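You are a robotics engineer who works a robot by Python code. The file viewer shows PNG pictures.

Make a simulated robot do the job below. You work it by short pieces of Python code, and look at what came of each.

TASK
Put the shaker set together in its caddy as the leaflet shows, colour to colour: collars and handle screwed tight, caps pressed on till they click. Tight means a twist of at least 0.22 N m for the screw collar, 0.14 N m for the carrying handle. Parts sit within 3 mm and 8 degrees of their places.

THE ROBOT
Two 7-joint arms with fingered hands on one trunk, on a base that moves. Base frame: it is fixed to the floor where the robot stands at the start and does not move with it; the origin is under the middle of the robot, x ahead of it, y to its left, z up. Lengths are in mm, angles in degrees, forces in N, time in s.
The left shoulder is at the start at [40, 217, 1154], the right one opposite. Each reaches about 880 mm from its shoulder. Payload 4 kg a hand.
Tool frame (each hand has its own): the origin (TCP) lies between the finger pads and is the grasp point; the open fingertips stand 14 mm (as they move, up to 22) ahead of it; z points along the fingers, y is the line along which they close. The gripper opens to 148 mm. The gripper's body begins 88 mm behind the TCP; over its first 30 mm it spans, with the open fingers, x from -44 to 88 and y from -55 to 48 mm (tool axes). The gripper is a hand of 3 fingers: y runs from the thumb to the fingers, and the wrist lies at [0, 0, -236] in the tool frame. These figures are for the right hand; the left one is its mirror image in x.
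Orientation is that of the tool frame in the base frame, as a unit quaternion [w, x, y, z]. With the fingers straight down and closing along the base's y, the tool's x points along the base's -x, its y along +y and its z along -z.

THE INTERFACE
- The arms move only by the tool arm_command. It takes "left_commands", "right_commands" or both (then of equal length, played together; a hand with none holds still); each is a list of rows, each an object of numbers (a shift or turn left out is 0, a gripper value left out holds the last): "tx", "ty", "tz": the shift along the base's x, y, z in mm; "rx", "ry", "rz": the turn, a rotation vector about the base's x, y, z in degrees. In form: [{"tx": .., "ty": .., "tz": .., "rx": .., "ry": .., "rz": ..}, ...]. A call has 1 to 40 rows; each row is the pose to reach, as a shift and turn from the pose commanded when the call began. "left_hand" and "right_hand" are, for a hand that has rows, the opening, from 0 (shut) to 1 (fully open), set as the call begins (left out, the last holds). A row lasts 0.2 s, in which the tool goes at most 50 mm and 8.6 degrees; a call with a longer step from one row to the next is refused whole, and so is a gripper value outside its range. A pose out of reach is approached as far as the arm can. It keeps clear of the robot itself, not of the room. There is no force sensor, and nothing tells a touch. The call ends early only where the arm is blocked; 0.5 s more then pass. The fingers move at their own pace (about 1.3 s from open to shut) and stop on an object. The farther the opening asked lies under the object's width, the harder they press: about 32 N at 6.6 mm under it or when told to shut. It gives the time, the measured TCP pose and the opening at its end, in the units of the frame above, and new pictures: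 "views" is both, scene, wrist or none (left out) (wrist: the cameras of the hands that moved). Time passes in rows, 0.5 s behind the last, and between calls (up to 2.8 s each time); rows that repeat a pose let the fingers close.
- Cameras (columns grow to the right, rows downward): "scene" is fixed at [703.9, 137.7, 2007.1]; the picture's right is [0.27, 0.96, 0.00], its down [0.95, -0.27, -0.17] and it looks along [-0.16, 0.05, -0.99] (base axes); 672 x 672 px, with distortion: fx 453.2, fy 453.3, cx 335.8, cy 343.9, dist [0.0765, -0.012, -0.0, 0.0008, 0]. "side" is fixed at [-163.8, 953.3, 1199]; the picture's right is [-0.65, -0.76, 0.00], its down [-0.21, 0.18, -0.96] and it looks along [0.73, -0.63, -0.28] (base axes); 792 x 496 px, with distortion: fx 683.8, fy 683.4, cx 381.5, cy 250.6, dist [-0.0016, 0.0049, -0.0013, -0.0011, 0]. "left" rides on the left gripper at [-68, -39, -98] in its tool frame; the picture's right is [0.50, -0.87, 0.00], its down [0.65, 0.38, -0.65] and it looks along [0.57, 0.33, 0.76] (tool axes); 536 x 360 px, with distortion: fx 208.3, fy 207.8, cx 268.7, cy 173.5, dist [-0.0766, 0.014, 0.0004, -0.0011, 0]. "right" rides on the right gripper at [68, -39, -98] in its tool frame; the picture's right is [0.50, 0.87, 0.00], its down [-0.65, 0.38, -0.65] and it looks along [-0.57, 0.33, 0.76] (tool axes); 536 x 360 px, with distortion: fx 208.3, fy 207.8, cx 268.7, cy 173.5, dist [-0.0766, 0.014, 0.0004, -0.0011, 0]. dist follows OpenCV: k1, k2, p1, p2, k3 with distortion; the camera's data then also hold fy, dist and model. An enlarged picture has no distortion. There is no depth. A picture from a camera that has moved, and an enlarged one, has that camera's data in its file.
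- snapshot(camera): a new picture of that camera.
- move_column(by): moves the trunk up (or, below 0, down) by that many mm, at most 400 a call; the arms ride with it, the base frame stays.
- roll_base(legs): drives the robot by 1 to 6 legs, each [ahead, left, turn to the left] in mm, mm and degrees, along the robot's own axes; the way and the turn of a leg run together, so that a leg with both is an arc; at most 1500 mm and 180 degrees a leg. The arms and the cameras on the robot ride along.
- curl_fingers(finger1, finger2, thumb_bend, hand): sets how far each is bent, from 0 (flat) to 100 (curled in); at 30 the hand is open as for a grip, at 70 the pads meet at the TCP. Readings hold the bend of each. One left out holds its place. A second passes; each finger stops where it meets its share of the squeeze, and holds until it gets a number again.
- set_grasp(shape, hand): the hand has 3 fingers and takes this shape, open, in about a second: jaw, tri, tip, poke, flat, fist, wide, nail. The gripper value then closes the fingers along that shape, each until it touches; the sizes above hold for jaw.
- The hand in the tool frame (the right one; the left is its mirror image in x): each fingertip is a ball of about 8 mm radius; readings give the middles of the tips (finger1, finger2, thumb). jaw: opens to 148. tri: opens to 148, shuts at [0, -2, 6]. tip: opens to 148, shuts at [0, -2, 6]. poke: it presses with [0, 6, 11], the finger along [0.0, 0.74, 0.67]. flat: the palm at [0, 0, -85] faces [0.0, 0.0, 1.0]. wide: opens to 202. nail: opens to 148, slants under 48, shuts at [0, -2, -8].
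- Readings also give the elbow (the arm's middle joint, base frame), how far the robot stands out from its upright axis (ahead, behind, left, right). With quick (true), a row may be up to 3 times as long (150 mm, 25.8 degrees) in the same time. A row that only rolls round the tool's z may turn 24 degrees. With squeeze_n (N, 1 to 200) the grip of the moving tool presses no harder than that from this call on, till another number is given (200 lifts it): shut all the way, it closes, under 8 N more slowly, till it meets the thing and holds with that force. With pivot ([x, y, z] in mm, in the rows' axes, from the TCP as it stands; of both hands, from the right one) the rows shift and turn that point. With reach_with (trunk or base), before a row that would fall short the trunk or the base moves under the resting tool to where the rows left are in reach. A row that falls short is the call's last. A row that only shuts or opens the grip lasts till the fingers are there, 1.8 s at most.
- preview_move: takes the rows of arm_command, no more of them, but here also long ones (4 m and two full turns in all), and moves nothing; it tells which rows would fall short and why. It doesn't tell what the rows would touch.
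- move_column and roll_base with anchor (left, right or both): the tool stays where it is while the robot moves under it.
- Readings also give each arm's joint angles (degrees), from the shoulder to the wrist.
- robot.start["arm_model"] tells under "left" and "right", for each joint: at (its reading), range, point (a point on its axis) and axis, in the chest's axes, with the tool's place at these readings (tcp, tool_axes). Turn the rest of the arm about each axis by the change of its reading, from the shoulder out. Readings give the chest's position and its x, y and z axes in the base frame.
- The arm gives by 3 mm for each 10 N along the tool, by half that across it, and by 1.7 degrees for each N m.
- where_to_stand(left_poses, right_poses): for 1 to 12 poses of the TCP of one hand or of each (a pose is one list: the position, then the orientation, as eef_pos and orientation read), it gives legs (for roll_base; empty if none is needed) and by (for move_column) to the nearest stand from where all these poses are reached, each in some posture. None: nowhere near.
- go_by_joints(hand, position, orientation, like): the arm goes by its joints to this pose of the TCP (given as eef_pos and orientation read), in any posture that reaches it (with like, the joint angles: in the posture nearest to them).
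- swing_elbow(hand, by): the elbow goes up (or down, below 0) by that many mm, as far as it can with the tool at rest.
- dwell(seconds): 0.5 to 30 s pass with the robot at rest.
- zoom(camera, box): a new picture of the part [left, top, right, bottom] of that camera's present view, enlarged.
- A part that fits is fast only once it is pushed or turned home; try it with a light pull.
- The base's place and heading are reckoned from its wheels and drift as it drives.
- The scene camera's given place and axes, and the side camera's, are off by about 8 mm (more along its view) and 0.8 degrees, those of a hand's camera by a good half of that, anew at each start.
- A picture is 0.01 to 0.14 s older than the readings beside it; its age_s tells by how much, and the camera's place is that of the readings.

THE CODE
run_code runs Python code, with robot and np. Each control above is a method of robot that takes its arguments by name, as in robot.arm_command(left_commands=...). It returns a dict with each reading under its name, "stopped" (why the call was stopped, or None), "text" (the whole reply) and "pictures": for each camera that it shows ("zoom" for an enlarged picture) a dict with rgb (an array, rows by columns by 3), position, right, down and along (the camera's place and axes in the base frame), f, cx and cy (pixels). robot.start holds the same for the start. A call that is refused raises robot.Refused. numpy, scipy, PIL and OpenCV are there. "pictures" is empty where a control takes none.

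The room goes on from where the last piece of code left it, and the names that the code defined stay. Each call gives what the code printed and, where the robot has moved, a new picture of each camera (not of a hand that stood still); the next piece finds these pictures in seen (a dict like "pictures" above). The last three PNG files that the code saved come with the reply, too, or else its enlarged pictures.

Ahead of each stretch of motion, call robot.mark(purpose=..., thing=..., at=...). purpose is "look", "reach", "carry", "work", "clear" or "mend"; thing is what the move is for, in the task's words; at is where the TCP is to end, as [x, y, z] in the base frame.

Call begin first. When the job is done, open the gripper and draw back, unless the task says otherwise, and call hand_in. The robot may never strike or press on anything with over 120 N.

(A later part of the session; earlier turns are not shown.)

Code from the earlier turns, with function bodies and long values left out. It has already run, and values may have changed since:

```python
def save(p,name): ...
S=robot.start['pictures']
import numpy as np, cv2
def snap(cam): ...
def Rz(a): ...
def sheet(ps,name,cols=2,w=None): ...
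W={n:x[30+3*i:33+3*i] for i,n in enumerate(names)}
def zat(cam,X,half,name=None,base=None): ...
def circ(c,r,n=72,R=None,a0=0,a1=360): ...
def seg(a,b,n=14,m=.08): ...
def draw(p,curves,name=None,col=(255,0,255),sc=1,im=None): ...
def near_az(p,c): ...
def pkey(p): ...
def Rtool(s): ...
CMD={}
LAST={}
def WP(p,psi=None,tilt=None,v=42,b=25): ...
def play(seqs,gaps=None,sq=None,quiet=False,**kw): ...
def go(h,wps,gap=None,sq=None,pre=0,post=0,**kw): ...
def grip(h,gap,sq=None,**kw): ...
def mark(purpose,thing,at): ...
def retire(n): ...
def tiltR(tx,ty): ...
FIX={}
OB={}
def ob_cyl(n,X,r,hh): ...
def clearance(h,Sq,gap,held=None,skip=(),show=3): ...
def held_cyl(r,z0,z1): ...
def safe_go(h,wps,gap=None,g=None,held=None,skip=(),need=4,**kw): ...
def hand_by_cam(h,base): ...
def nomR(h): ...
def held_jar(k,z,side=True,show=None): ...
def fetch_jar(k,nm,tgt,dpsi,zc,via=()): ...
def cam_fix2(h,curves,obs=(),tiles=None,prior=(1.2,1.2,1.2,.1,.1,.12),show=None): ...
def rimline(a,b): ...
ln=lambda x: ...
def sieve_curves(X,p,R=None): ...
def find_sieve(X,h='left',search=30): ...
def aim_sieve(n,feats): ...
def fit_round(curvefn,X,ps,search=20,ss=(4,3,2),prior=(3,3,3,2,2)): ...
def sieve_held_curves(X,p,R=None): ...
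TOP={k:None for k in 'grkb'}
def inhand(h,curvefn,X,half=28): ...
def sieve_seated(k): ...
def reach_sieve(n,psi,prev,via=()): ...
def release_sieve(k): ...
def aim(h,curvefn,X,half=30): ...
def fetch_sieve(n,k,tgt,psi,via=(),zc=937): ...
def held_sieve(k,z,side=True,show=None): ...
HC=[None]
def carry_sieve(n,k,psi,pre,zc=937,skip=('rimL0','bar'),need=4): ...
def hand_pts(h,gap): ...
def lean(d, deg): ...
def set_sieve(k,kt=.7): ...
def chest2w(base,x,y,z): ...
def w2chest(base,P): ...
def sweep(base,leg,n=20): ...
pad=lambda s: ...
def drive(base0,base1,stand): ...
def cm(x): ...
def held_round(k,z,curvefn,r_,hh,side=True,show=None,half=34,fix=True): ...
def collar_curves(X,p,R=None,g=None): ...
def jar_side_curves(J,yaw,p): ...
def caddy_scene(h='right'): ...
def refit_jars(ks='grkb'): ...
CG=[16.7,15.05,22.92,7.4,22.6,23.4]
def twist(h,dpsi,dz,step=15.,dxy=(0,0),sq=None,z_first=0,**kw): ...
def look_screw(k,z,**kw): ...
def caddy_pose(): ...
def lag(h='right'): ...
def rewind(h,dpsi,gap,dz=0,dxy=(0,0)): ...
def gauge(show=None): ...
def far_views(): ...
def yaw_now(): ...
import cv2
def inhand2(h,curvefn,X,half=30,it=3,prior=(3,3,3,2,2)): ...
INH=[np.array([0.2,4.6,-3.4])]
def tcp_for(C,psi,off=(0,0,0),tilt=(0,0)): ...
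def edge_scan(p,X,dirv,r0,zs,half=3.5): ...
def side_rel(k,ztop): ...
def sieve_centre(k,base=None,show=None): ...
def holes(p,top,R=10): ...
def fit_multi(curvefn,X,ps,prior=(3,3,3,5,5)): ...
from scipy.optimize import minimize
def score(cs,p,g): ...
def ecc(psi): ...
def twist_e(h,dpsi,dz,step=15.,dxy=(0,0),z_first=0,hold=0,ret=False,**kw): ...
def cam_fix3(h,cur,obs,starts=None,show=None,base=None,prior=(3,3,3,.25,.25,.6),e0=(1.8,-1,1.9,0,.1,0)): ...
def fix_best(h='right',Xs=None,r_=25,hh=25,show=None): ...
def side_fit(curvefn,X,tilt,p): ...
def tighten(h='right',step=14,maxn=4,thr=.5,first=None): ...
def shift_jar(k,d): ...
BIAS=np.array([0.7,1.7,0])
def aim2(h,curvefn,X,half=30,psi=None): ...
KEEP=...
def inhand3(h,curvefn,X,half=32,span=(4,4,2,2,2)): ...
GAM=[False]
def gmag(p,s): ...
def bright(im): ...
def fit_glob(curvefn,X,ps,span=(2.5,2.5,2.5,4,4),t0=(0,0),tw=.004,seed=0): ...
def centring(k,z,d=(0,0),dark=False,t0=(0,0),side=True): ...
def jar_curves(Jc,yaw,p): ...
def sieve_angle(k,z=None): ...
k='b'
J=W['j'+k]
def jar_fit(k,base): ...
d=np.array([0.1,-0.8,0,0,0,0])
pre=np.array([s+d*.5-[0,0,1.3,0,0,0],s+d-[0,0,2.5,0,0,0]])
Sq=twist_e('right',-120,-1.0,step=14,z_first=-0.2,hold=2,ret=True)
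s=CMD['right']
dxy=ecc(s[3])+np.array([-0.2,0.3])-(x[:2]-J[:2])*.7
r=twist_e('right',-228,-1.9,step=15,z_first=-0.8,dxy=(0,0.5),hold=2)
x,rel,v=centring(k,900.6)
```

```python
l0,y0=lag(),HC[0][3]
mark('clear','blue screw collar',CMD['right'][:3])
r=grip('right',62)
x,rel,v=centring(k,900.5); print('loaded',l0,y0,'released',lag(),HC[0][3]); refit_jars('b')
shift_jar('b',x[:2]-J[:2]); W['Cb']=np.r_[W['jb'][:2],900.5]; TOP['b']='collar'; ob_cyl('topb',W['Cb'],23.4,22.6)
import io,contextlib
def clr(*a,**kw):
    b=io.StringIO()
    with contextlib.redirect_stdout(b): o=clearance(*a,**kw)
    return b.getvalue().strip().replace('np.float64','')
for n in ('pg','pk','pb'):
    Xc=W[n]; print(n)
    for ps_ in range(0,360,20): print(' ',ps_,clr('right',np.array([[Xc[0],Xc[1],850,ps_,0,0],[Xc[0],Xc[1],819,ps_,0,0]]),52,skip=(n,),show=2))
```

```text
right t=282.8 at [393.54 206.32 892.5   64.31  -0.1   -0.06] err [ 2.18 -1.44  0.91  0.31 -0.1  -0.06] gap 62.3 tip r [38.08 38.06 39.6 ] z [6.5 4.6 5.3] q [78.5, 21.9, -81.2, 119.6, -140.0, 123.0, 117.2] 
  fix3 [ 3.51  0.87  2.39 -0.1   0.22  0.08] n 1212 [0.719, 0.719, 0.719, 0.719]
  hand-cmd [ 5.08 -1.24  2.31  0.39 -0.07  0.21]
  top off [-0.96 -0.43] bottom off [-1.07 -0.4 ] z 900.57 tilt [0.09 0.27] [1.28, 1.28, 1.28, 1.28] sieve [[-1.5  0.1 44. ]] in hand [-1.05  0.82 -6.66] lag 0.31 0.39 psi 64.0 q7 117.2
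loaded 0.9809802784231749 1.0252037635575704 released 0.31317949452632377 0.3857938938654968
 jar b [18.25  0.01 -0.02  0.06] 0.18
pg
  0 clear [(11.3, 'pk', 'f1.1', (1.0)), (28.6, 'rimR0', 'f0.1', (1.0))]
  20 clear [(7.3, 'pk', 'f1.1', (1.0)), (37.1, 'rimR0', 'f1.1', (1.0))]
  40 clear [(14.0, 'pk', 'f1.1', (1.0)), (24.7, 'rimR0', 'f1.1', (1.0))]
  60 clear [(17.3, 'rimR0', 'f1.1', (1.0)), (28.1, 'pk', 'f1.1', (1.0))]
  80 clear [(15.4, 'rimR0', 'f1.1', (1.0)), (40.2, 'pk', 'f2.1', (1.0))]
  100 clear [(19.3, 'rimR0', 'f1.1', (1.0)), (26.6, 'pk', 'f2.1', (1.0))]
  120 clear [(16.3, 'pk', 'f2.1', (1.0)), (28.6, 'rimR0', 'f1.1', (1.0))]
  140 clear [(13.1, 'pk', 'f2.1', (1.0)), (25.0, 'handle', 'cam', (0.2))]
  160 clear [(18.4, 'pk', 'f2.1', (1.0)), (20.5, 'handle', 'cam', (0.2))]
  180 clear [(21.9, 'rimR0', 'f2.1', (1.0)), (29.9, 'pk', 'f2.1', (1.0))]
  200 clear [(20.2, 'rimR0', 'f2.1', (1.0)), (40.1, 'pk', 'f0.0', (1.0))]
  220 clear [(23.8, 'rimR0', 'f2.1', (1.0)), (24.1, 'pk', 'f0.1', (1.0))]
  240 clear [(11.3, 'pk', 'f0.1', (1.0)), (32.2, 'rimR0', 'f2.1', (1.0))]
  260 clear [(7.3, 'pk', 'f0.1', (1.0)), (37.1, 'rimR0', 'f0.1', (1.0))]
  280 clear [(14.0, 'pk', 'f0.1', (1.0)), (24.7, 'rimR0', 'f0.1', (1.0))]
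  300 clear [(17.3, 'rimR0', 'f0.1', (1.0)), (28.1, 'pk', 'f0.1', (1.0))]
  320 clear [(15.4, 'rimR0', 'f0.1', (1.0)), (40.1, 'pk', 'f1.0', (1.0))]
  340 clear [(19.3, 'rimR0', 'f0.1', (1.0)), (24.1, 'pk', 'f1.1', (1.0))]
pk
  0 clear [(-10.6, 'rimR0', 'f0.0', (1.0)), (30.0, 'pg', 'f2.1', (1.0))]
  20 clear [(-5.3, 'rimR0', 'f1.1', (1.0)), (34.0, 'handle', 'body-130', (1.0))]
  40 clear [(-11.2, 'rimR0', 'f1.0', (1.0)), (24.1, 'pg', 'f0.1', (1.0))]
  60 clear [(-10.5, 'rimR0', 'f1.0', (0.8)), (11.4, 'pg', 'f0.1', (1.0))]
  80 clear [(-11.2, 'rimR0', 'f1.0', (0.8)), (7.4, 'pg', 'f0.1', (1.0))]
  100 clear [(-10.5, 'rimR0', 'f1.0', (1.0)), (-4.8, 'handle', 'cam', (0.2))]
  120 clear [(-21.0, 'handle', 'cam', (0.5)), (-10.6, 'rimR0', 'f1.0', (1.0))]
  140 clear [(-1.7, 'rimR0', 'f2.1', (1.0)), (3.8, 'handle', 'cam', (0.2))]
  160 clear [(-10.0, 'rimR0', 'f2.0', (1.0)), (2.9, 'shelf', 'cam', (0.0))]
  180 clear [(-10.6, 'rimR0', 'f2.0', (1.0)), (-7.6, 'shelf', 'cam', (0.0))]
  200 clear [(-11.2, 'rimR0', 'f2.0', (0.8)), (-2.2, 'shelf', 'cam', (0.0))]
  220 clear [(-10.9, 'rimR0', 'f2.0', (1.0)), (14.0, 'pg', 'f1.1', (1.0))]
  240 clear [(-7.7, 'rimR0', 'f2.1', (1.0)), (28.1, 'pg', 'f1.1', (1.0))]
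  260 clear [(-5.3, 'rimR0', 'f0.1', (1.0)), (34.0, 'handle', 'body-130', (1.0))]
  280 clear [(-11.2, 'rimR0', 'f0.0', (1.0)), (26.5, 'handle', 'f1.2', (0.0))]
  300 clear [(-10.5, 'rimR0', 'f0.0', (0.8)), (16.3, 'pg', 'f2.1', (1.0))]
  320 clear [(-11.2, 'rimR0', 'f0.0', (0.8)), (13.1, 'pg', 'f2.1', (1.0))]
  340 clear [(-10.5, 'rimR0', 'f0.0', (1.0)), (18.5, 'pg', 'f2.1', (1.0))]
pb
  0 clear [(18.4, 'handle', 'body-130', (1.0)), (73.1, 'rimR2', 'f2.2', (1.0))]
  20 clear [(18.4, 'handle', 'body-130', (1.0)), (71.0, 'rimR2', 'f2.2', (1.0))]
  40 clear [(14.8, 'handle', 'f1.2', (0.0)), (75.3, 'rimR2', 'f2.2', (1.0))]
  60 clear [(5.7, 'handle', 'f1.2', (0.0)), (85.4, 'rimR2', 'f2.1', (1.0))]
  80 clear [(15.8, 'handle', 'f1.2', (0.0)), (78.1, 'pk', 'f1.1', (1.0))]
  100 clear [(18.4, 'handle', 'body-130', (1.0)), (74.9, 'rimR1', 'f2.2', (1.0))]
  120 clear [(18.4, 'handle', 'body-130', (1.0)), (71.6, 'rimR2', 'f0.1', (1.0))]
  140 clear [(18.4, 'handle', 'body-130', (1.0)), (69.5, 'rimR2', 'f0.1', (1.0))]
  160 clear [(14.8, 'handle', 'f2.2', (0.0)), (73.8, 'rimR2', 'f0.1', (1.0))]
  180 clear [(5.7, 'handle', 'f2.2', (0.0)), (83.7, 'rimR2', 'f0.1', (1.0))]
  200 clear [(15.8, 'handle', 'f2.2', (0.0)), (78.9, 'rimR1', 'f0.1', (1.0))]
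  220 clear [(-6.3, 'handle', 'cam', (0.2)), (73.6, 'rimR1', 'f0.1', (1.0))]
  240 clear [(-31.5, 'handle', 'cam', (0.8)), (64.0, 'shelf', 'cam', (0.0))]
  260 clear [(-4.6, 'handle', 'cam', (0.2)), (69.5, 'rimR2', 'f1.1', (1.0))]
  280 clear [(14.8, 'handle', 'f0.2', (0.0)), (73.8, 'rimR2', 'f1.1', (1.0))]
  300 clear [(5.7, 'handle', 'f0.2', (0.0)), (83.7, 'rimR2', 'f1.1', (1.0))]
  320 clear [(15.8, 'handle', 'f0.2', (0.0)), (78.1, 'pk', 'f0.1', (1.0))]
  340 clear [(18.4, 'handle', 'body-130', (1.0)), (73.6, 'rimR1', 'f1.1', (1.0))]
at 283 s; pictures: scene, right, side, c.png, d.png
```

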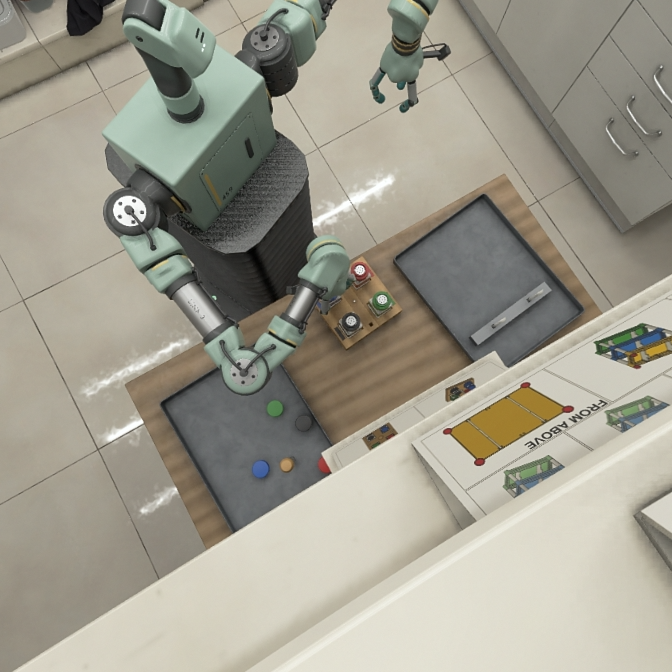

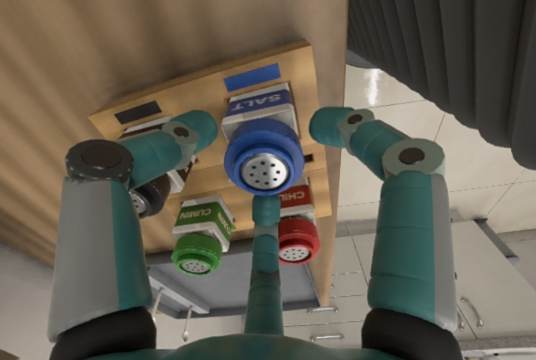

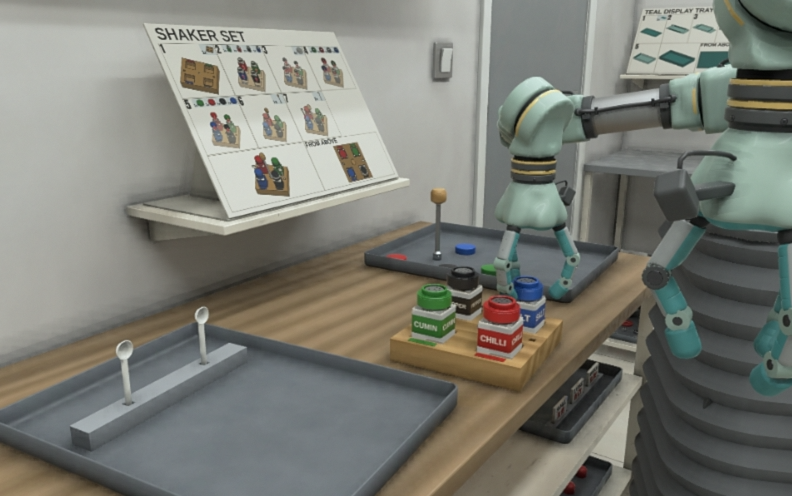

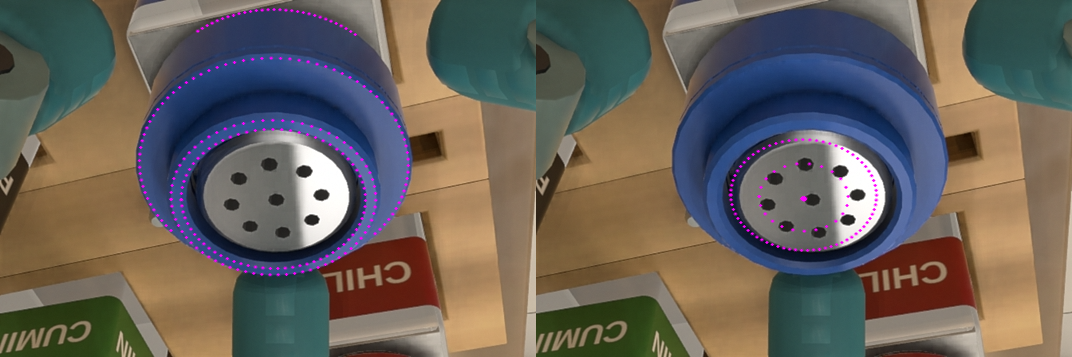

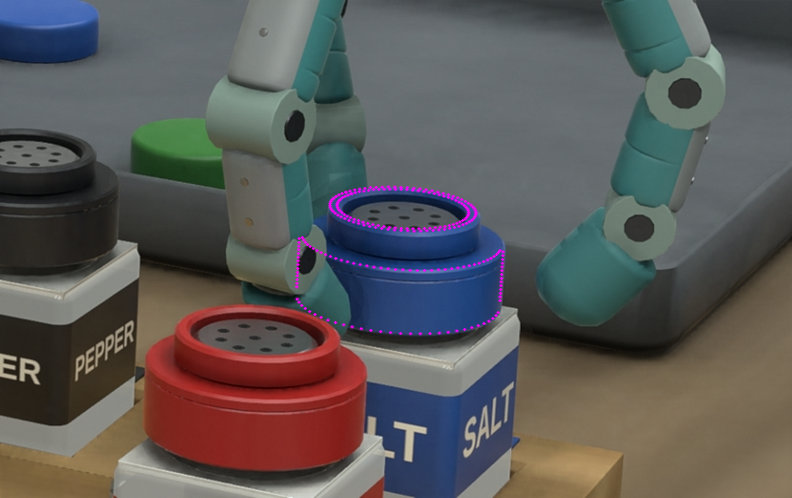

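```python
X=W['pg']; s=CMD['right']
mark('reach','green cap',X+[0,0,2])
wps=[WP([s[0],s[1],936],psi=66,b=22),WP([X[0]-40,X[1]+30,915],psi=78,b=50),WP([X[0],X[1],870],psi=80,b=15),WP([X[0],X[1],845],psi=80)]
r=safe_go('right',wps,gap=57,skip=('topb','flb','jb'),post=2,need=10)
base=snap('right'); FIX.pop(pkey(base),None)
ps3=[zat('right',W['pg']-[0,0,4],28,base=base),zat('right',W['pk'],45,base=base),zat('right',W['pr'],45,base=base)]
KEEP['pg2'],KEEP['pk2'],KEEP['pr2']=ps3
save(cv2.resize(ps3[0]['rgb'],None,fx=2,fy=2),'a.png'); sheet(ps3[1:],'b.png'); save(zat('side',W['pg'],20),'c.png')
```

```text
clear [(13.0, 'topr', 'f1.1', np.float64(0.0)), (17.7, 'pg', 'f2.0', np.float64(14.0)), (19.6, 'flr', 'f1.1', np.float64(0.0))]
right t=286.8 at [641.55 -11.77 844.7   79.66  -0.09  -0.07] err [ 3.12 -1.96 -0.3  -0.34 -0.09 -0.07] gap 56.0 tip r [36.34 35.62 34.91] z [5.8 6.5 5.9] q [75.6, 64.6, -84.1, 106.1, -129.8, 102.2, 57.7]
at 287 s; pictures: scene, right, side, a.png, b.png, c.png
```

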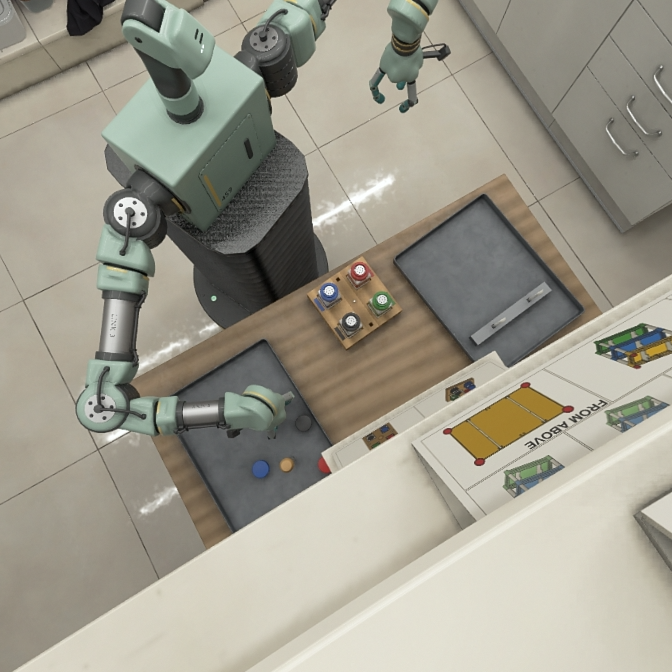

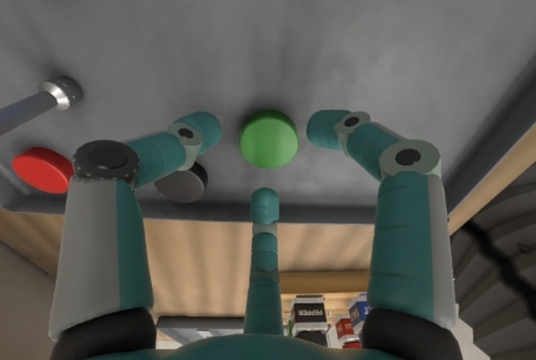

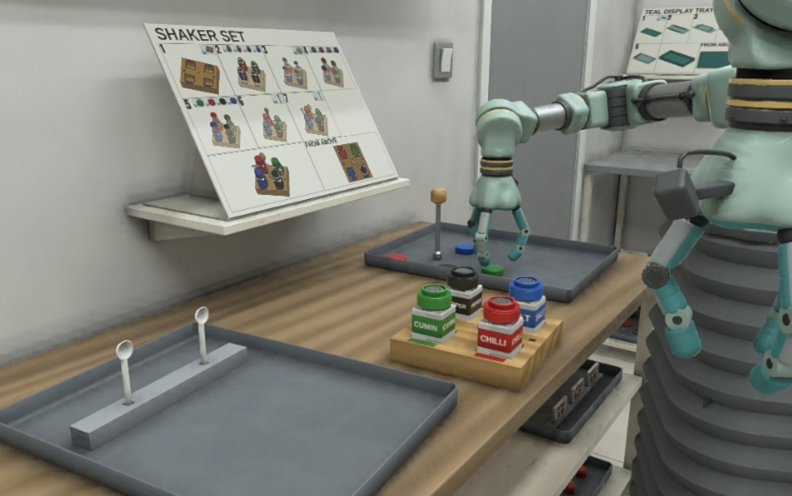

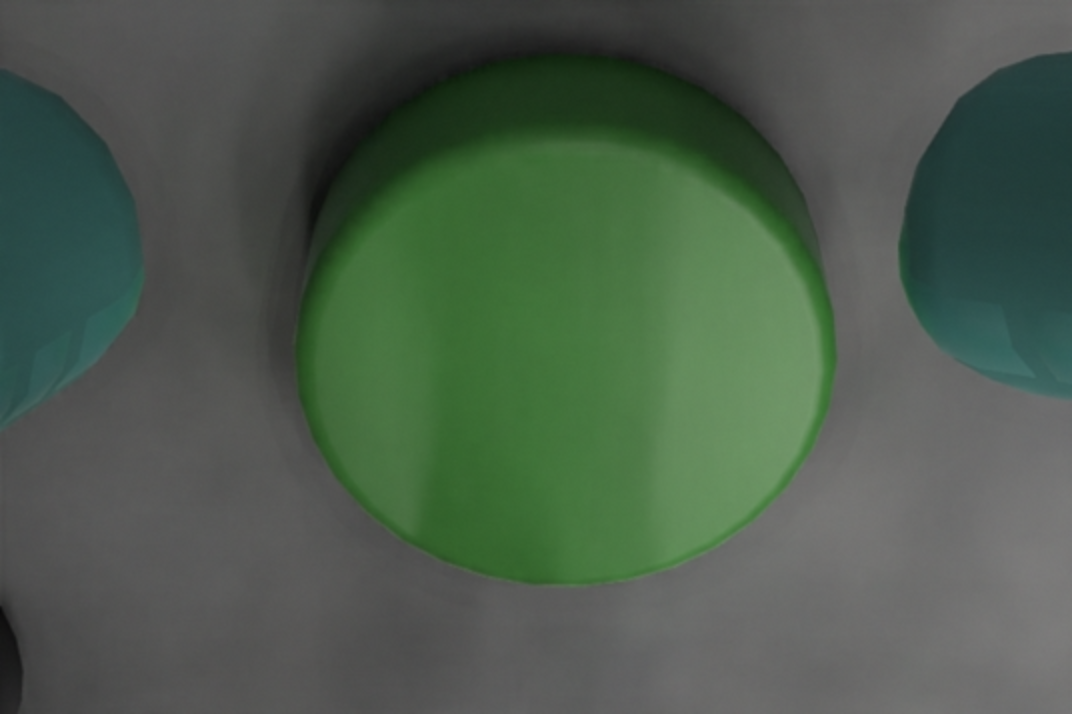

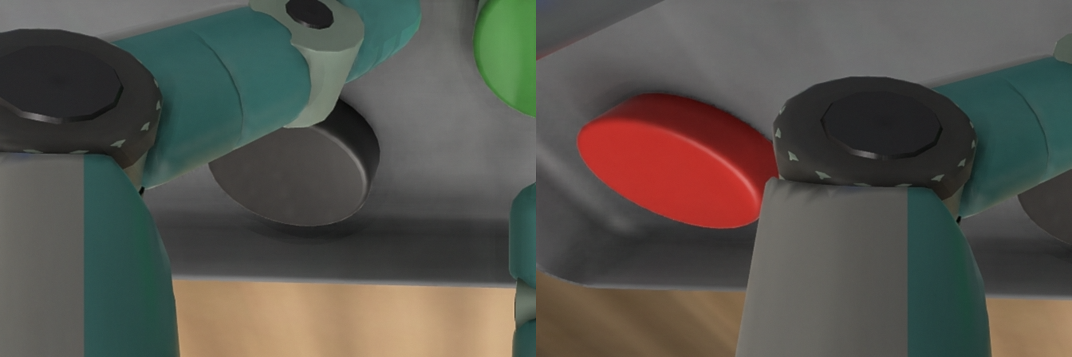

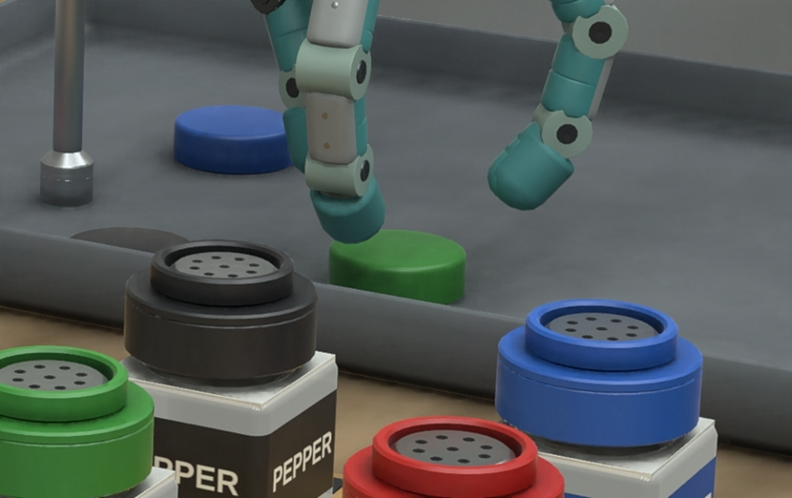

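```python
PG=[20.6,20.9,12.5,0.5]
def cap_curves(X,p,R=None,g=None):
    g=g if g is not None else PG; az=near_az(p,X); w=p['cam'] in('left','right')
    o=[circ([0,0,-g[3]],g[0],60,a0=az+75,a1=az+285)]
    if p['cam']=='scene': o=[circ([0,0,-g[3]],g[0],60)]
    else:
        o+=[circ([0,0,-g[3]],g[0],30,a0=az-70,a1=az+70),circ([0,0,-g[2]],g[1],30,a0=az-(42 if w else 80),a1=az+(42 if w else 80))]
    if p['cam']=='side':
        for s in(-90,90): e=Rz(az+s)@[g[1],0,0]; o.append(seg(e-[0,0,2],e-[0,0,11.5],12,0))
    return [np.array(X)+(q if R is None else q@R.T) for q in o]
pw=ps3[0]; psd=zat('side',W['pg'],20); G=[gmag(p,1.3) for p in (pw,psd)]; G0=[gmag(p,3) for p in (pw,psd)]
def f(y,G): 
    g=[y[6],y[6]+.25,y[7],.5]; return -score(cap_curves(y[:3],pw,None,g),pw,G[0])-score(cap_curves(np.r_[y[3:5],y[5]],psd,None,g),psd,G[1])+.02*((y[2]-816)**2/4+(y[3]-X[0])**2+(y[4]-X[1])**2)
y=np.r_[X+[0,0,0],X,20.6,12.5]
x0,e,_=fit_glob(cap_curves,X,[pw],span=(4,4,2,.1,.1),tw=.5); y[:3]=x0[:3]
for G_ in (G0,G,G): y=minimize(f,y,args=(G_,),method='Nelder-Mead',options=dict(initial_simplex=np.vstack([y,y+np.eye(8)*.4]),maxfev=2500,xatol=.01)).x
print(x0,y); g=[y[6],y[6]+.25,y[7],.5]
save(cv2.resize(draw(pw,cap_curves(y[:3],pw,None,g)),None,fx=2,fy=2),'a.png'); save(draw(psd,cap_curves(y[3:6],psd,None,g)),'b.png')
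hb=hand_by_cam('right',base); print('hand',hb,'cap-hand',y[:3]-hb[:3]-Rtool(hb)@BIAS)
```

```text
[636.87 -12.58 818.26  -0.01  -0.  ] [636.38 -11.27 816.06 638.24  -9.96 816.53  21.01  12.62]
hand [642.64 -14.31 844.11  80.01   0.     0.01] cap-hand [ -4.46   3.43 -28.05]
at 287 s; pictures: a.png, b.png
```

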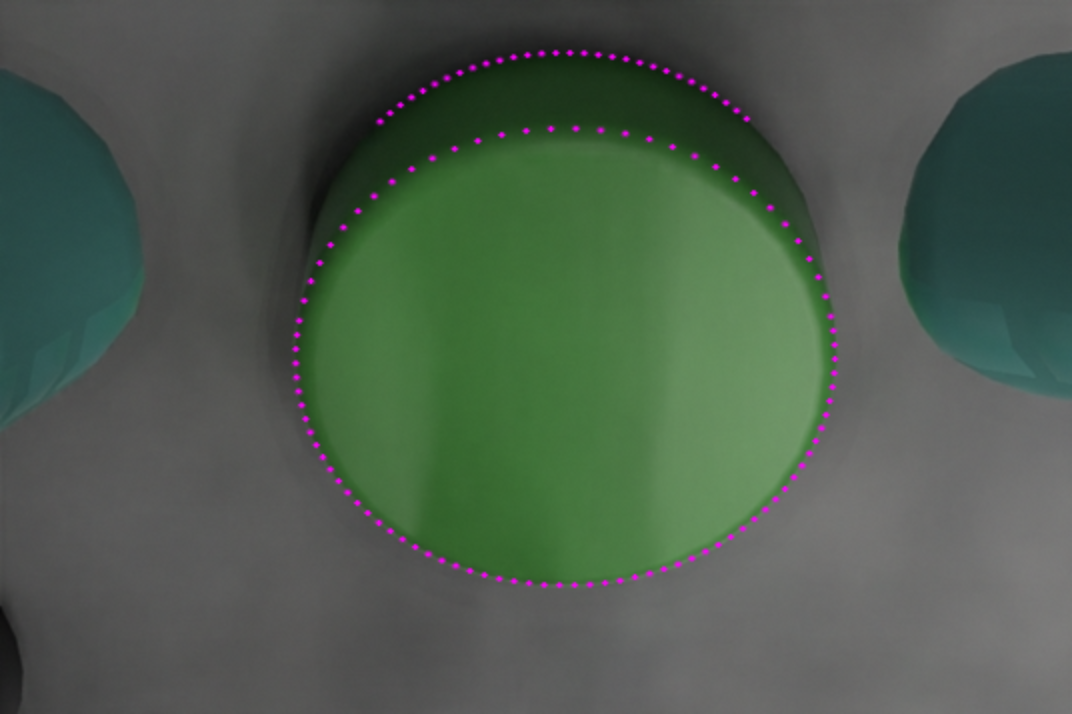

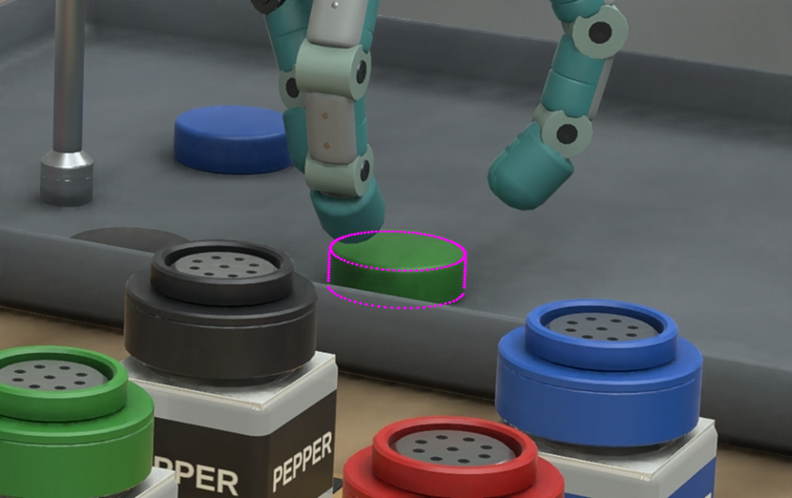

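```python
PG[:]=[21.0,21.25,12.6,.5]
d=y[:3]-hb[:3]-Rtool(hb)@BIAS; s=CMD['right']; T=s[:3]+[d[0]*.9,d[1]*.9,d[2]+1.9]
r=go('right',[WP([T[0],T[1],834],b=4,v=14),WP(T,v=12)])
r=grip('right',0,20)
inh=inhand3('right',cap_curves,X)
save(zat('side',W['pg'],20),'d.png')
```

```text
right t=287.9 at [636.99  -6.74 819.7   79.82  -0.16   0.01] err [ 2.57 -0.02  0.85 -0.18 -0.16  0.01] gap 56.0 tip r [36.34 35.62 34.91] z [5.8 6.5 5.9] q [72.2, 63.4, -84.2, 105.7, -130.9, 99.0, 60.3] 
right t=289.3 at [636.68  -7.23 819.4   79.66  -0.16   0.02] err [ 2.26 -0.52  0.55 -0.34 -0.16  0.02] gap 38.1 tip r [26.81 25.45 24.11] z [5.6 4.3 4.6] q [72.1, 63.4, -84.2, 105.8, -130.9, 98.9, 60.4] 
  in hand (cam) [ 2.12  2.79 -0.25] tilt rel [0.37 0.35] [0.666, 0.666, 0.666, 0.666] world [632.67 -10.25 818.77   0.36   0.42]
at 289 s; pictures: scene, right, side, c.png, d.png
```

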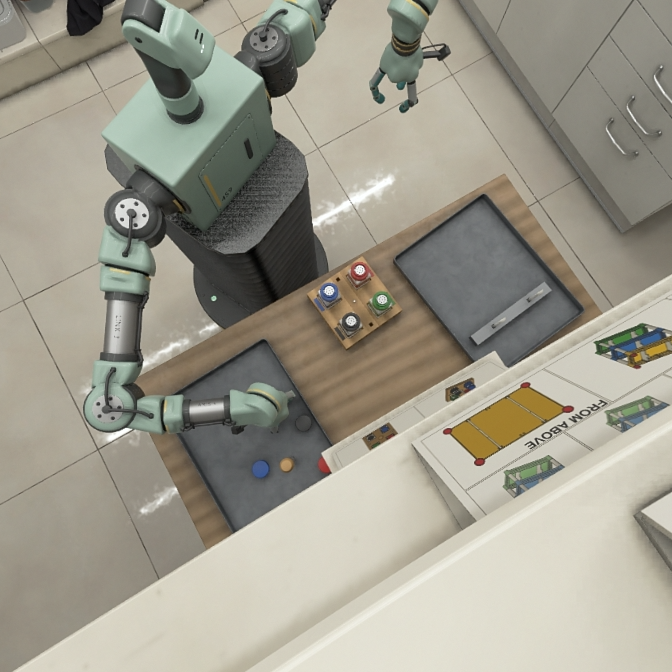

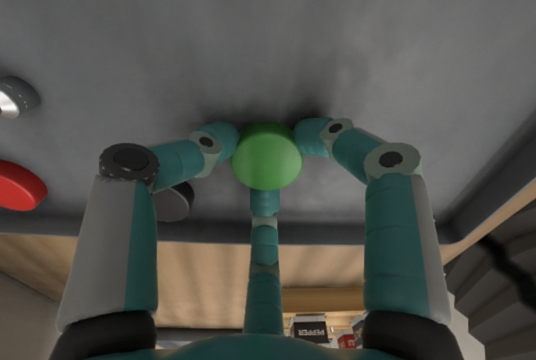

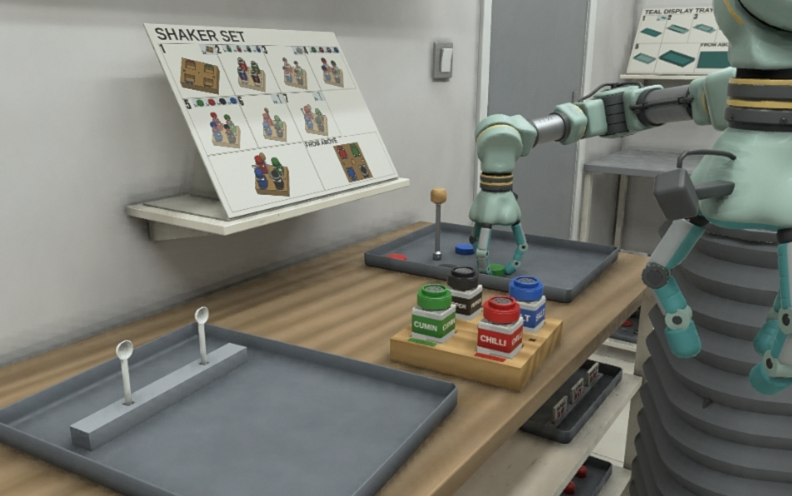

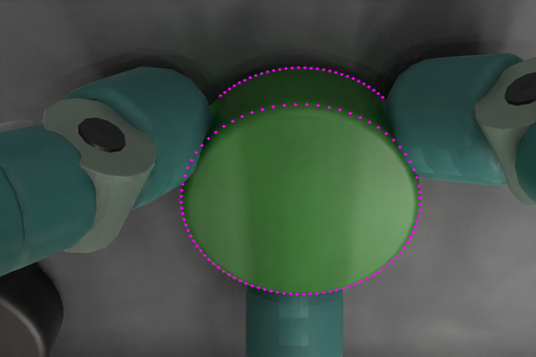

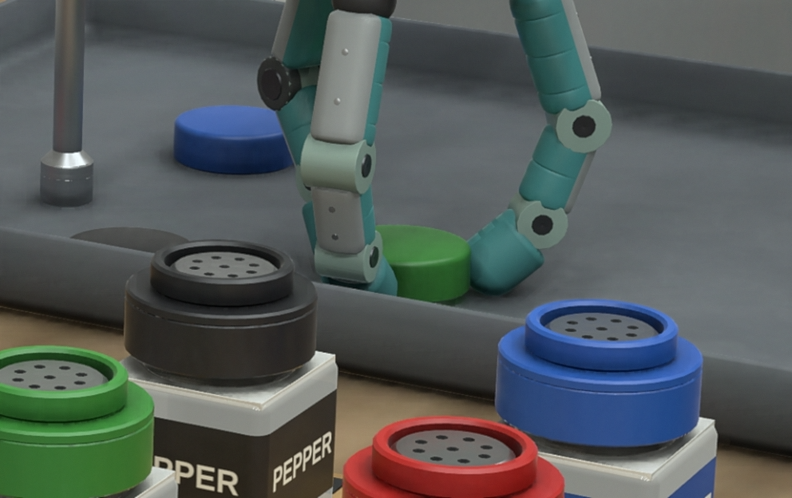

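```python
INH[0]=inh-BIAS
retire('pg'); OB.pop('pg')
k='g'; C=W['C'+k]; off=np.array([3.1,-0.7,1.4]); PS=45
T=tcp_for([C[0],C[1],916.5],PS,off); s=CMD['right']
mark('carry','green cap',T-[0,0,11])
HCAP=held_cyl(21.2,0,13)
wps=[WP([s[0],s[1],870],psi=78,b=25),WP([560,140,942],psi=62,b=60),WP([T[0]+10,T[1]-18,944],psi=PS,b=20),WP([T[0],T[1],934],psi=PS,b=8,v=25),WP(T,psi=PS,v=14)]
r=safe_go('right',wps,g=38,held=HCAP,skip=('topg','flg','jg'),post=2,need=10)
def collar_low(X,p,R=None):
    az=near_az(p,X); w=p['cam']!='side'
    o=[circ([0,0,-CG[3]],CG[2],30,a0=az-(45 if w else 80),a1=az+(45 if w else 80)),circ([0,0,-CG[4]],CG[5],30,a0=az-(40 if w else 80),a1=az+(40 if w else 80))]
    if not w:
        for s_ in(-90,90): e=Rz(az+s_)@[CG[5],0,0]; o.append(seg(e-[0,0,9],e-[0,0,21],14,0))
    return [np.array(X)+(q if R is None else q@R.T) for q in o]
def caplook(k,z,dark=False,t0=(0,0),span=(2.5,2.5,2.5,1.5,1.5),tw=.006):
    C=W['C'+k]; Xs=np.r_[C[:2],z]; GAM[0]=False; base,e=fix_best(Xs=Xs,r_=23,hh=14); S['side']=snap('side'); GAM[0]=dark
    ps=[zat('right',Xs-[0,0,12],32,base=base),zat('side',Xs-[0,0,12],20)]
    x,e,ims=fit_glob(cap_curves,Xs,ps,span=span,tw=tw,t0=t0)
    xc,ec,_=fit_glob(collar_low,C,ps,span=(1.5,1.5,1,.3,.3),tw=.1); GAM[0]=False
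    hb=CMD['right']+HC[0]; v=Rtool(hb).T@(x[:3]-hb[:3])-BIAS; bot=x[:3]+tiltR(x[3],x[4])@[0,0,-12.6]
    print('  cap top',x[:2]-C[:2],'z',round(x[2],2),'tilt',x[3:],e[:2],'| collar',xc[:3]-C,ec[:2],'| bottom-collar',bot[:2]-xc[:2],'in hand',v,'tips',LAST['r']['right_fingertips'])
    f=bright if dark else (lambda a:a)
    save(f(draw(ps[0],cap_curves(x[:3],ps[0],tiltR(*x[3:]))+collar_low(xc[:3],ps[0]))),'c.png'); save(f(draw(ps[1],cap_curves(x[:3],ps[1],tiltR(*x[3:]))+collar_low(xc[:3],ps[1]))),'d.png'); caplook.ps=ps
    return x,xc,v
x,xc,v=caplook(k,916.5)
```

```text
clear [(16.3, 'rimR0', 'f1.1', np.float64(0.0)), (26.2, 'topr', 'f0.1', np.float64(16.0)), (27.0, 'topk', 'f0.0', np.float64(10.2))]
right t=293.7 at [453.34 331.24 915.    45.17   0.3   -0.12] err [ 1.77  0.06  0.15  0.17  0.3  -0.12] gap 37.6 tip r [26.81 25.45 24.11] z [5.6 4.3 4.6] q [82.7, 9.4, -79.2, 85.3, -140.5, 122.1, 115.0] 
  fix3 [ 2.48 -0.91  1.56 -0.03  0.27 -0.25] n 446 [0.672, 0.672, 0.672, 0.672]
  hand-cmd [ 4.93 -1.24  0.89  0.12  0.41  0.16]
  cap top [0.08 1.25] z 915.2 tilt [ 0.94 -1.04] [1.204, 1.204] | collar [ 0.37 -0.14  0.06] [1.3, 1.3] | bottom-collar [-0.05  1.6 ] in hand [0.69 1.89 0.56] tips [[22.8, 14.1, 5.6], [-21.7, 13.3, 4.3], [0.8, -24.1, 4.6]]
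at 294 s; pictures: scene, right, side, c.png, d.png
```

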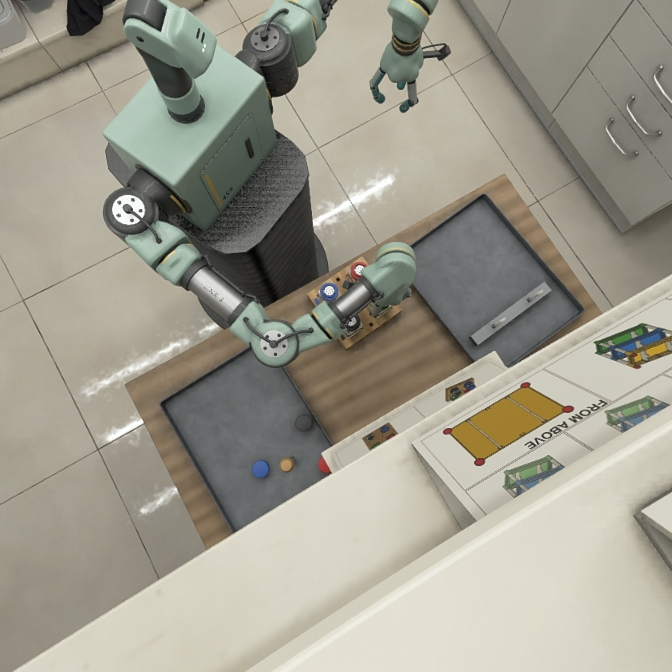

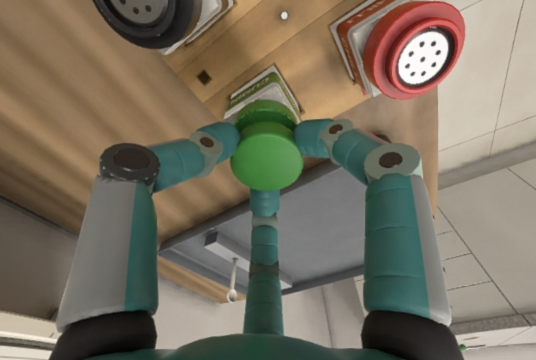

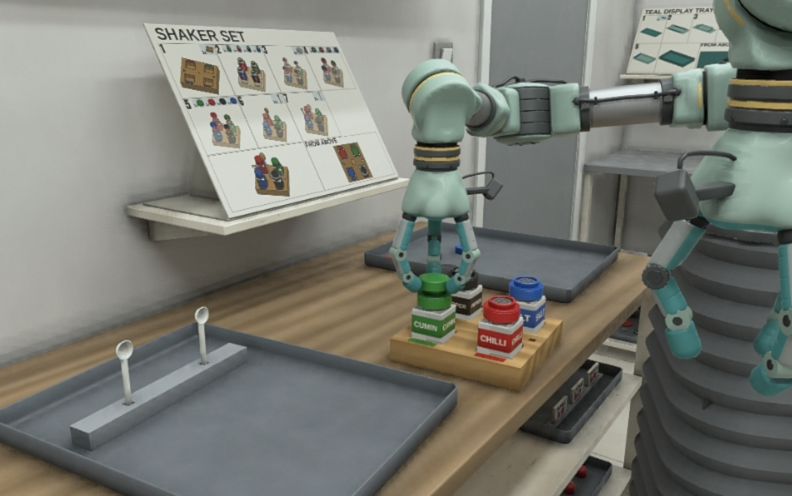

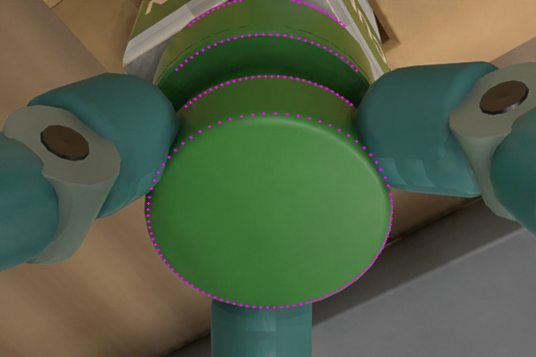

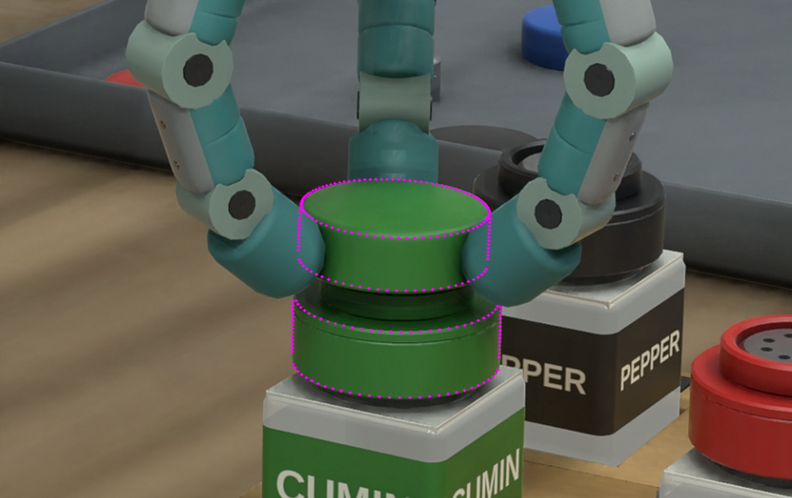

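```python
s=CMD['right'].copy(); d=np.array([0.15,-1.45,0,0,-0.7,0.7])
r=play({'right':np.array([s+d-[0,0,dz,0,0,0] for dz in (0.3,0.8,2,4,6,8,8,8)])})
x,xc,v=caplook(k,908,span=(2,2,3,1.5,1.5))
```

```text
right t=295.6 at [452.73 329.35 908.2   44.81  -0.52   0.66] err [ 1.   -0.39  1.35 -0.19  0.18 -0.04] gap 37.6 tip r [26.81 25.45 24.11] z [5.6 4.3 4.6] q [82.2, 9.3, -79.5, 84.2, -140.1, 122.0, 114.6] 
  fix3 [ 3.42 -0.47  2.56 -0.    0.35 -0.28] n 432 [0.643, 0.643, 0.643, 0.643]
  hand-cmd [ 5.7  -1.75  2.02 -0.32  0.22  0.28]
  cap top [ 1.01 -0.74] z 908.44 tilt [ 0.06 -0.14] [1.241, 1.241] | collar [ 0.43 -0.21  0.05] [1.344, 1.344] | bottom-collar [ 0.61 -0.51] in hand [0.72 1.85 0.48] tips [[22.8, 14.1, 5.6], [-21.7, 13.3, 4.3], [0.8, -24.1, 4.6]]
at 296 s; pictures: scene, right, side, c.png, d.png
```

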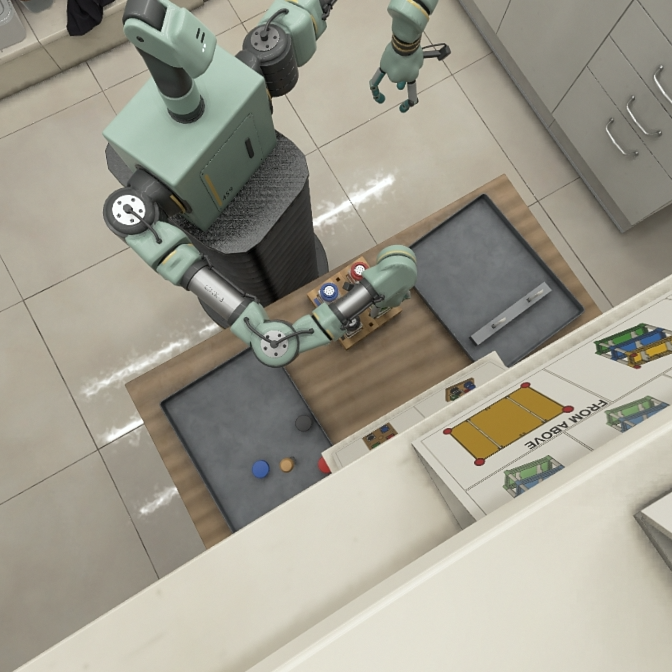

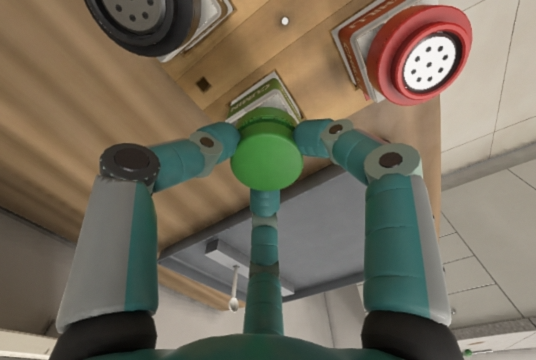

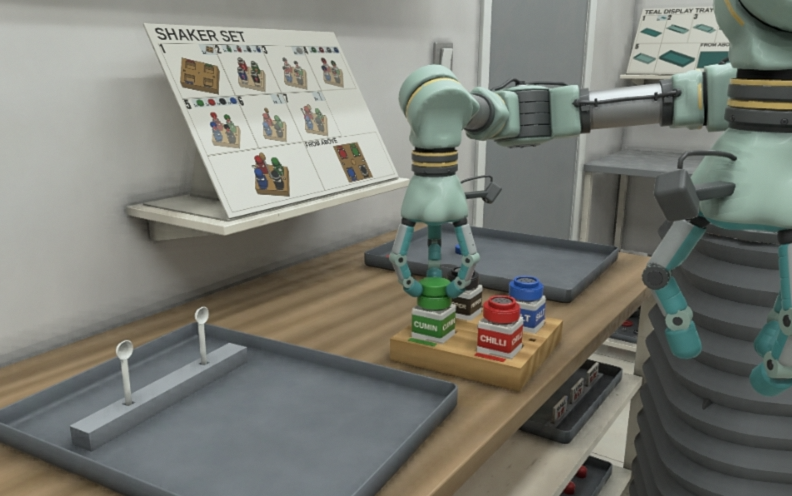

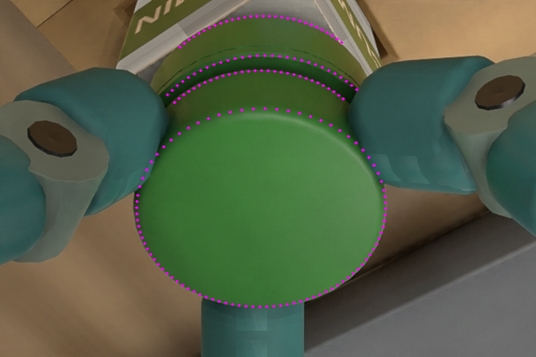

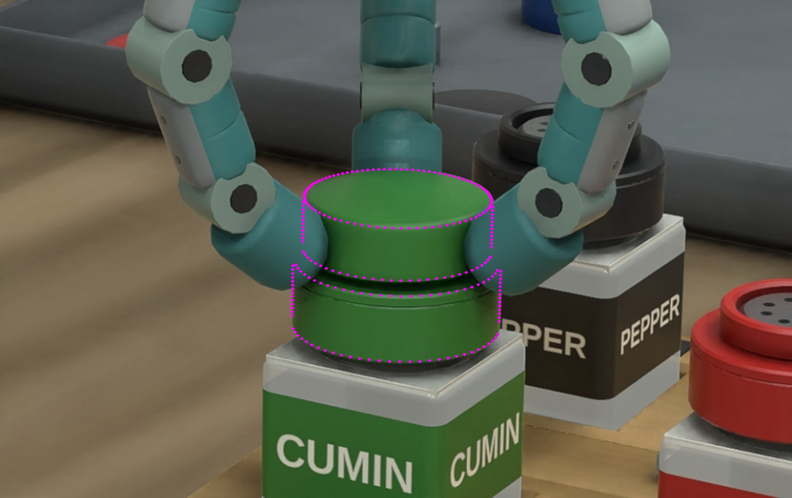

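```python
s=CMD['right'].copy(); d=np.array([-0.3,0.3,0,0,0,0]); Z0=s[2]
mark('work','green cap',s[:3]-[0,0,3])
r=play({'right':np.array([s+d-[0,0,dz,0,0,0] for dz in (1.5,3,4.5,6,6,6)])})
x,xc,v=caplook(k,907,span=(2,2,3,1.5,1.5))
```

```text
right t=296.9 at [454.73 329.43 905.    44.81  -0.47   0.55] err [ 3.3  -0.6   4.15 -0.19  0.23 -0.15] gap 38.4 tip r [26.81 26.64 24.11] z [5.6 4.6 4.6] q [81.9, 9.2, -79.5, 84.1, -140.3, 121.7, 114.8] 
  fix3 [ 2.75  0.22  2.09  0.02  0.29 -0.05] n 463 [0.642, 0.642, 0.642, 0.638]
  hand-cmd [ 5.2  -0.93  5.49 -0.06  0.4  -0.01]
  cap top [-0.11 -0.02] z 907.23 tilt [-0.68 -0.56] [1.29, 1.29] | collar [0.03 0.31 0.06] [1.302, 1.302] | bottom-collar [-0.02 -0.48] in hand [ 1.23  1.81 -0.86] tips [[22.8, 14.1, 5.6], [-22.6, 14.1, 4.6], [0.8, -24.1, 4.6]]
at 297 s; pictures: scene, side, c.png, d.png
```

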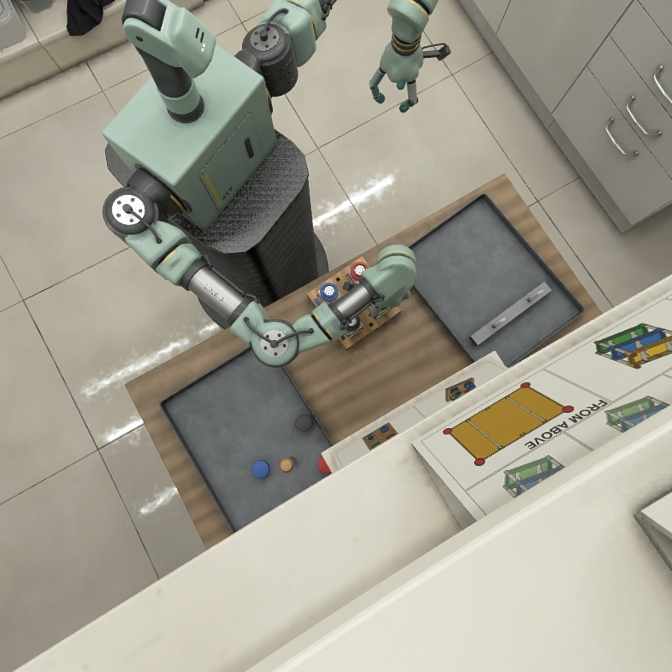

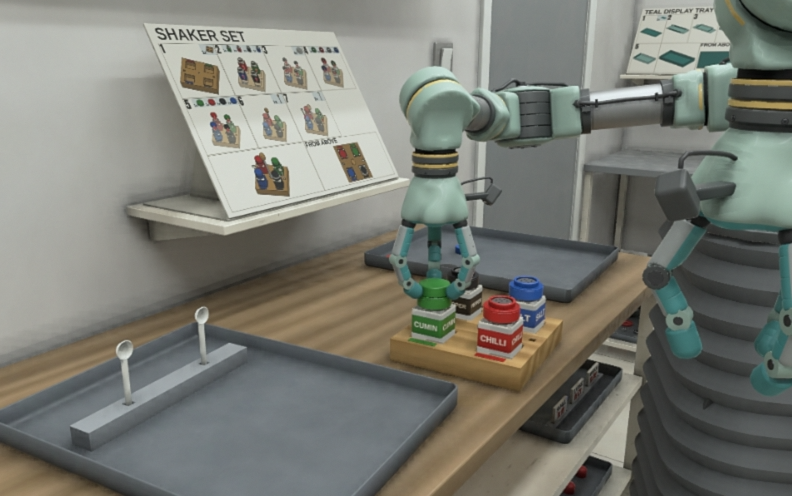

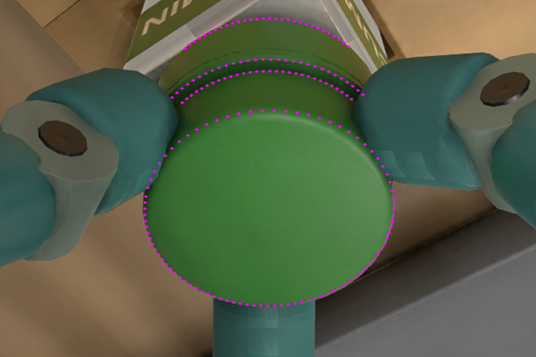

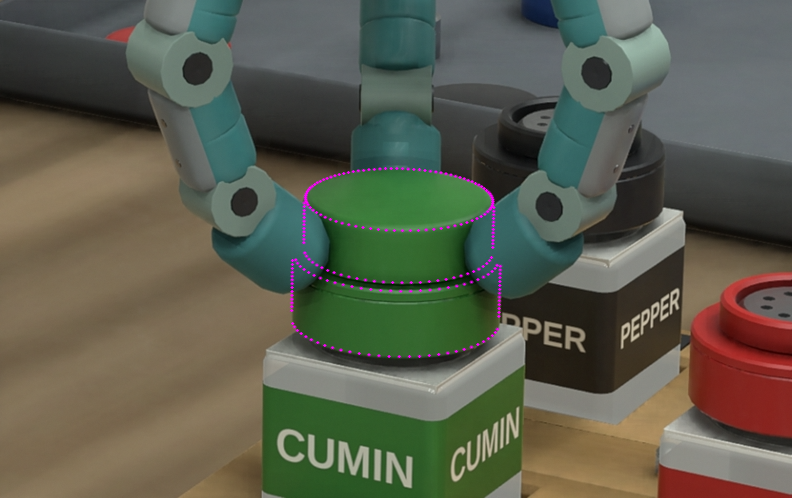

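```python
print(CMD['right'],LAST['r']['t'])
s=CMD['right'].copy()
r=play({'right':np.array([s-[0,0,dz,0,0,0] for dz in (1.5,3,4.5,4.5,4.5)])})
x,xc,v=caplook(k,906.5,span=(2,2,3,1.5,1.5))
save(zat('side',np.r_[C[:2],897],8),'a.png')
```

```text
[451.42 330.04 900.85  45.    -0.7    0.7 ] 296.9
right t=298.4 at [453.14 331.14 905.6   44.92  -0.07   0.47] err [ 1.72  1.11  9.25 -0.08  0.63 -0.23] gap 38.4 tip r [26.81 25.2  24.11] z [5.6 3.8 4.6] q [81.7, 9.2, -79.4, 84.2, -140.5, 121.4, 114.9] 
  fix3 [ 2.9  -0.41  1.16  0.1   0.2  -0.27] n 479 [0.646, 0.646, 0.644, 0.644]
  hand-cmd [ 5.24 -1.26  9.6  -0.27  0.81 -0.04]
  cap top [-0.02 -0.  ] z 907.13 tilt [-0.41 -0.83] [1.238, 1.238] | collar [ 0.12  0.19 -0.07] [1.292, 1.292] | bottom-collar [ 0.05 -0.29] in hand [ 0.96  2.02 -1.14] tips [[22.8, 14.1, 5.6], [-21.4, 13.3, 3.8], [0.8, -24.1, 4.6]]
at 298 s; pictures: scene, side, c.png, d.png, a.png
```

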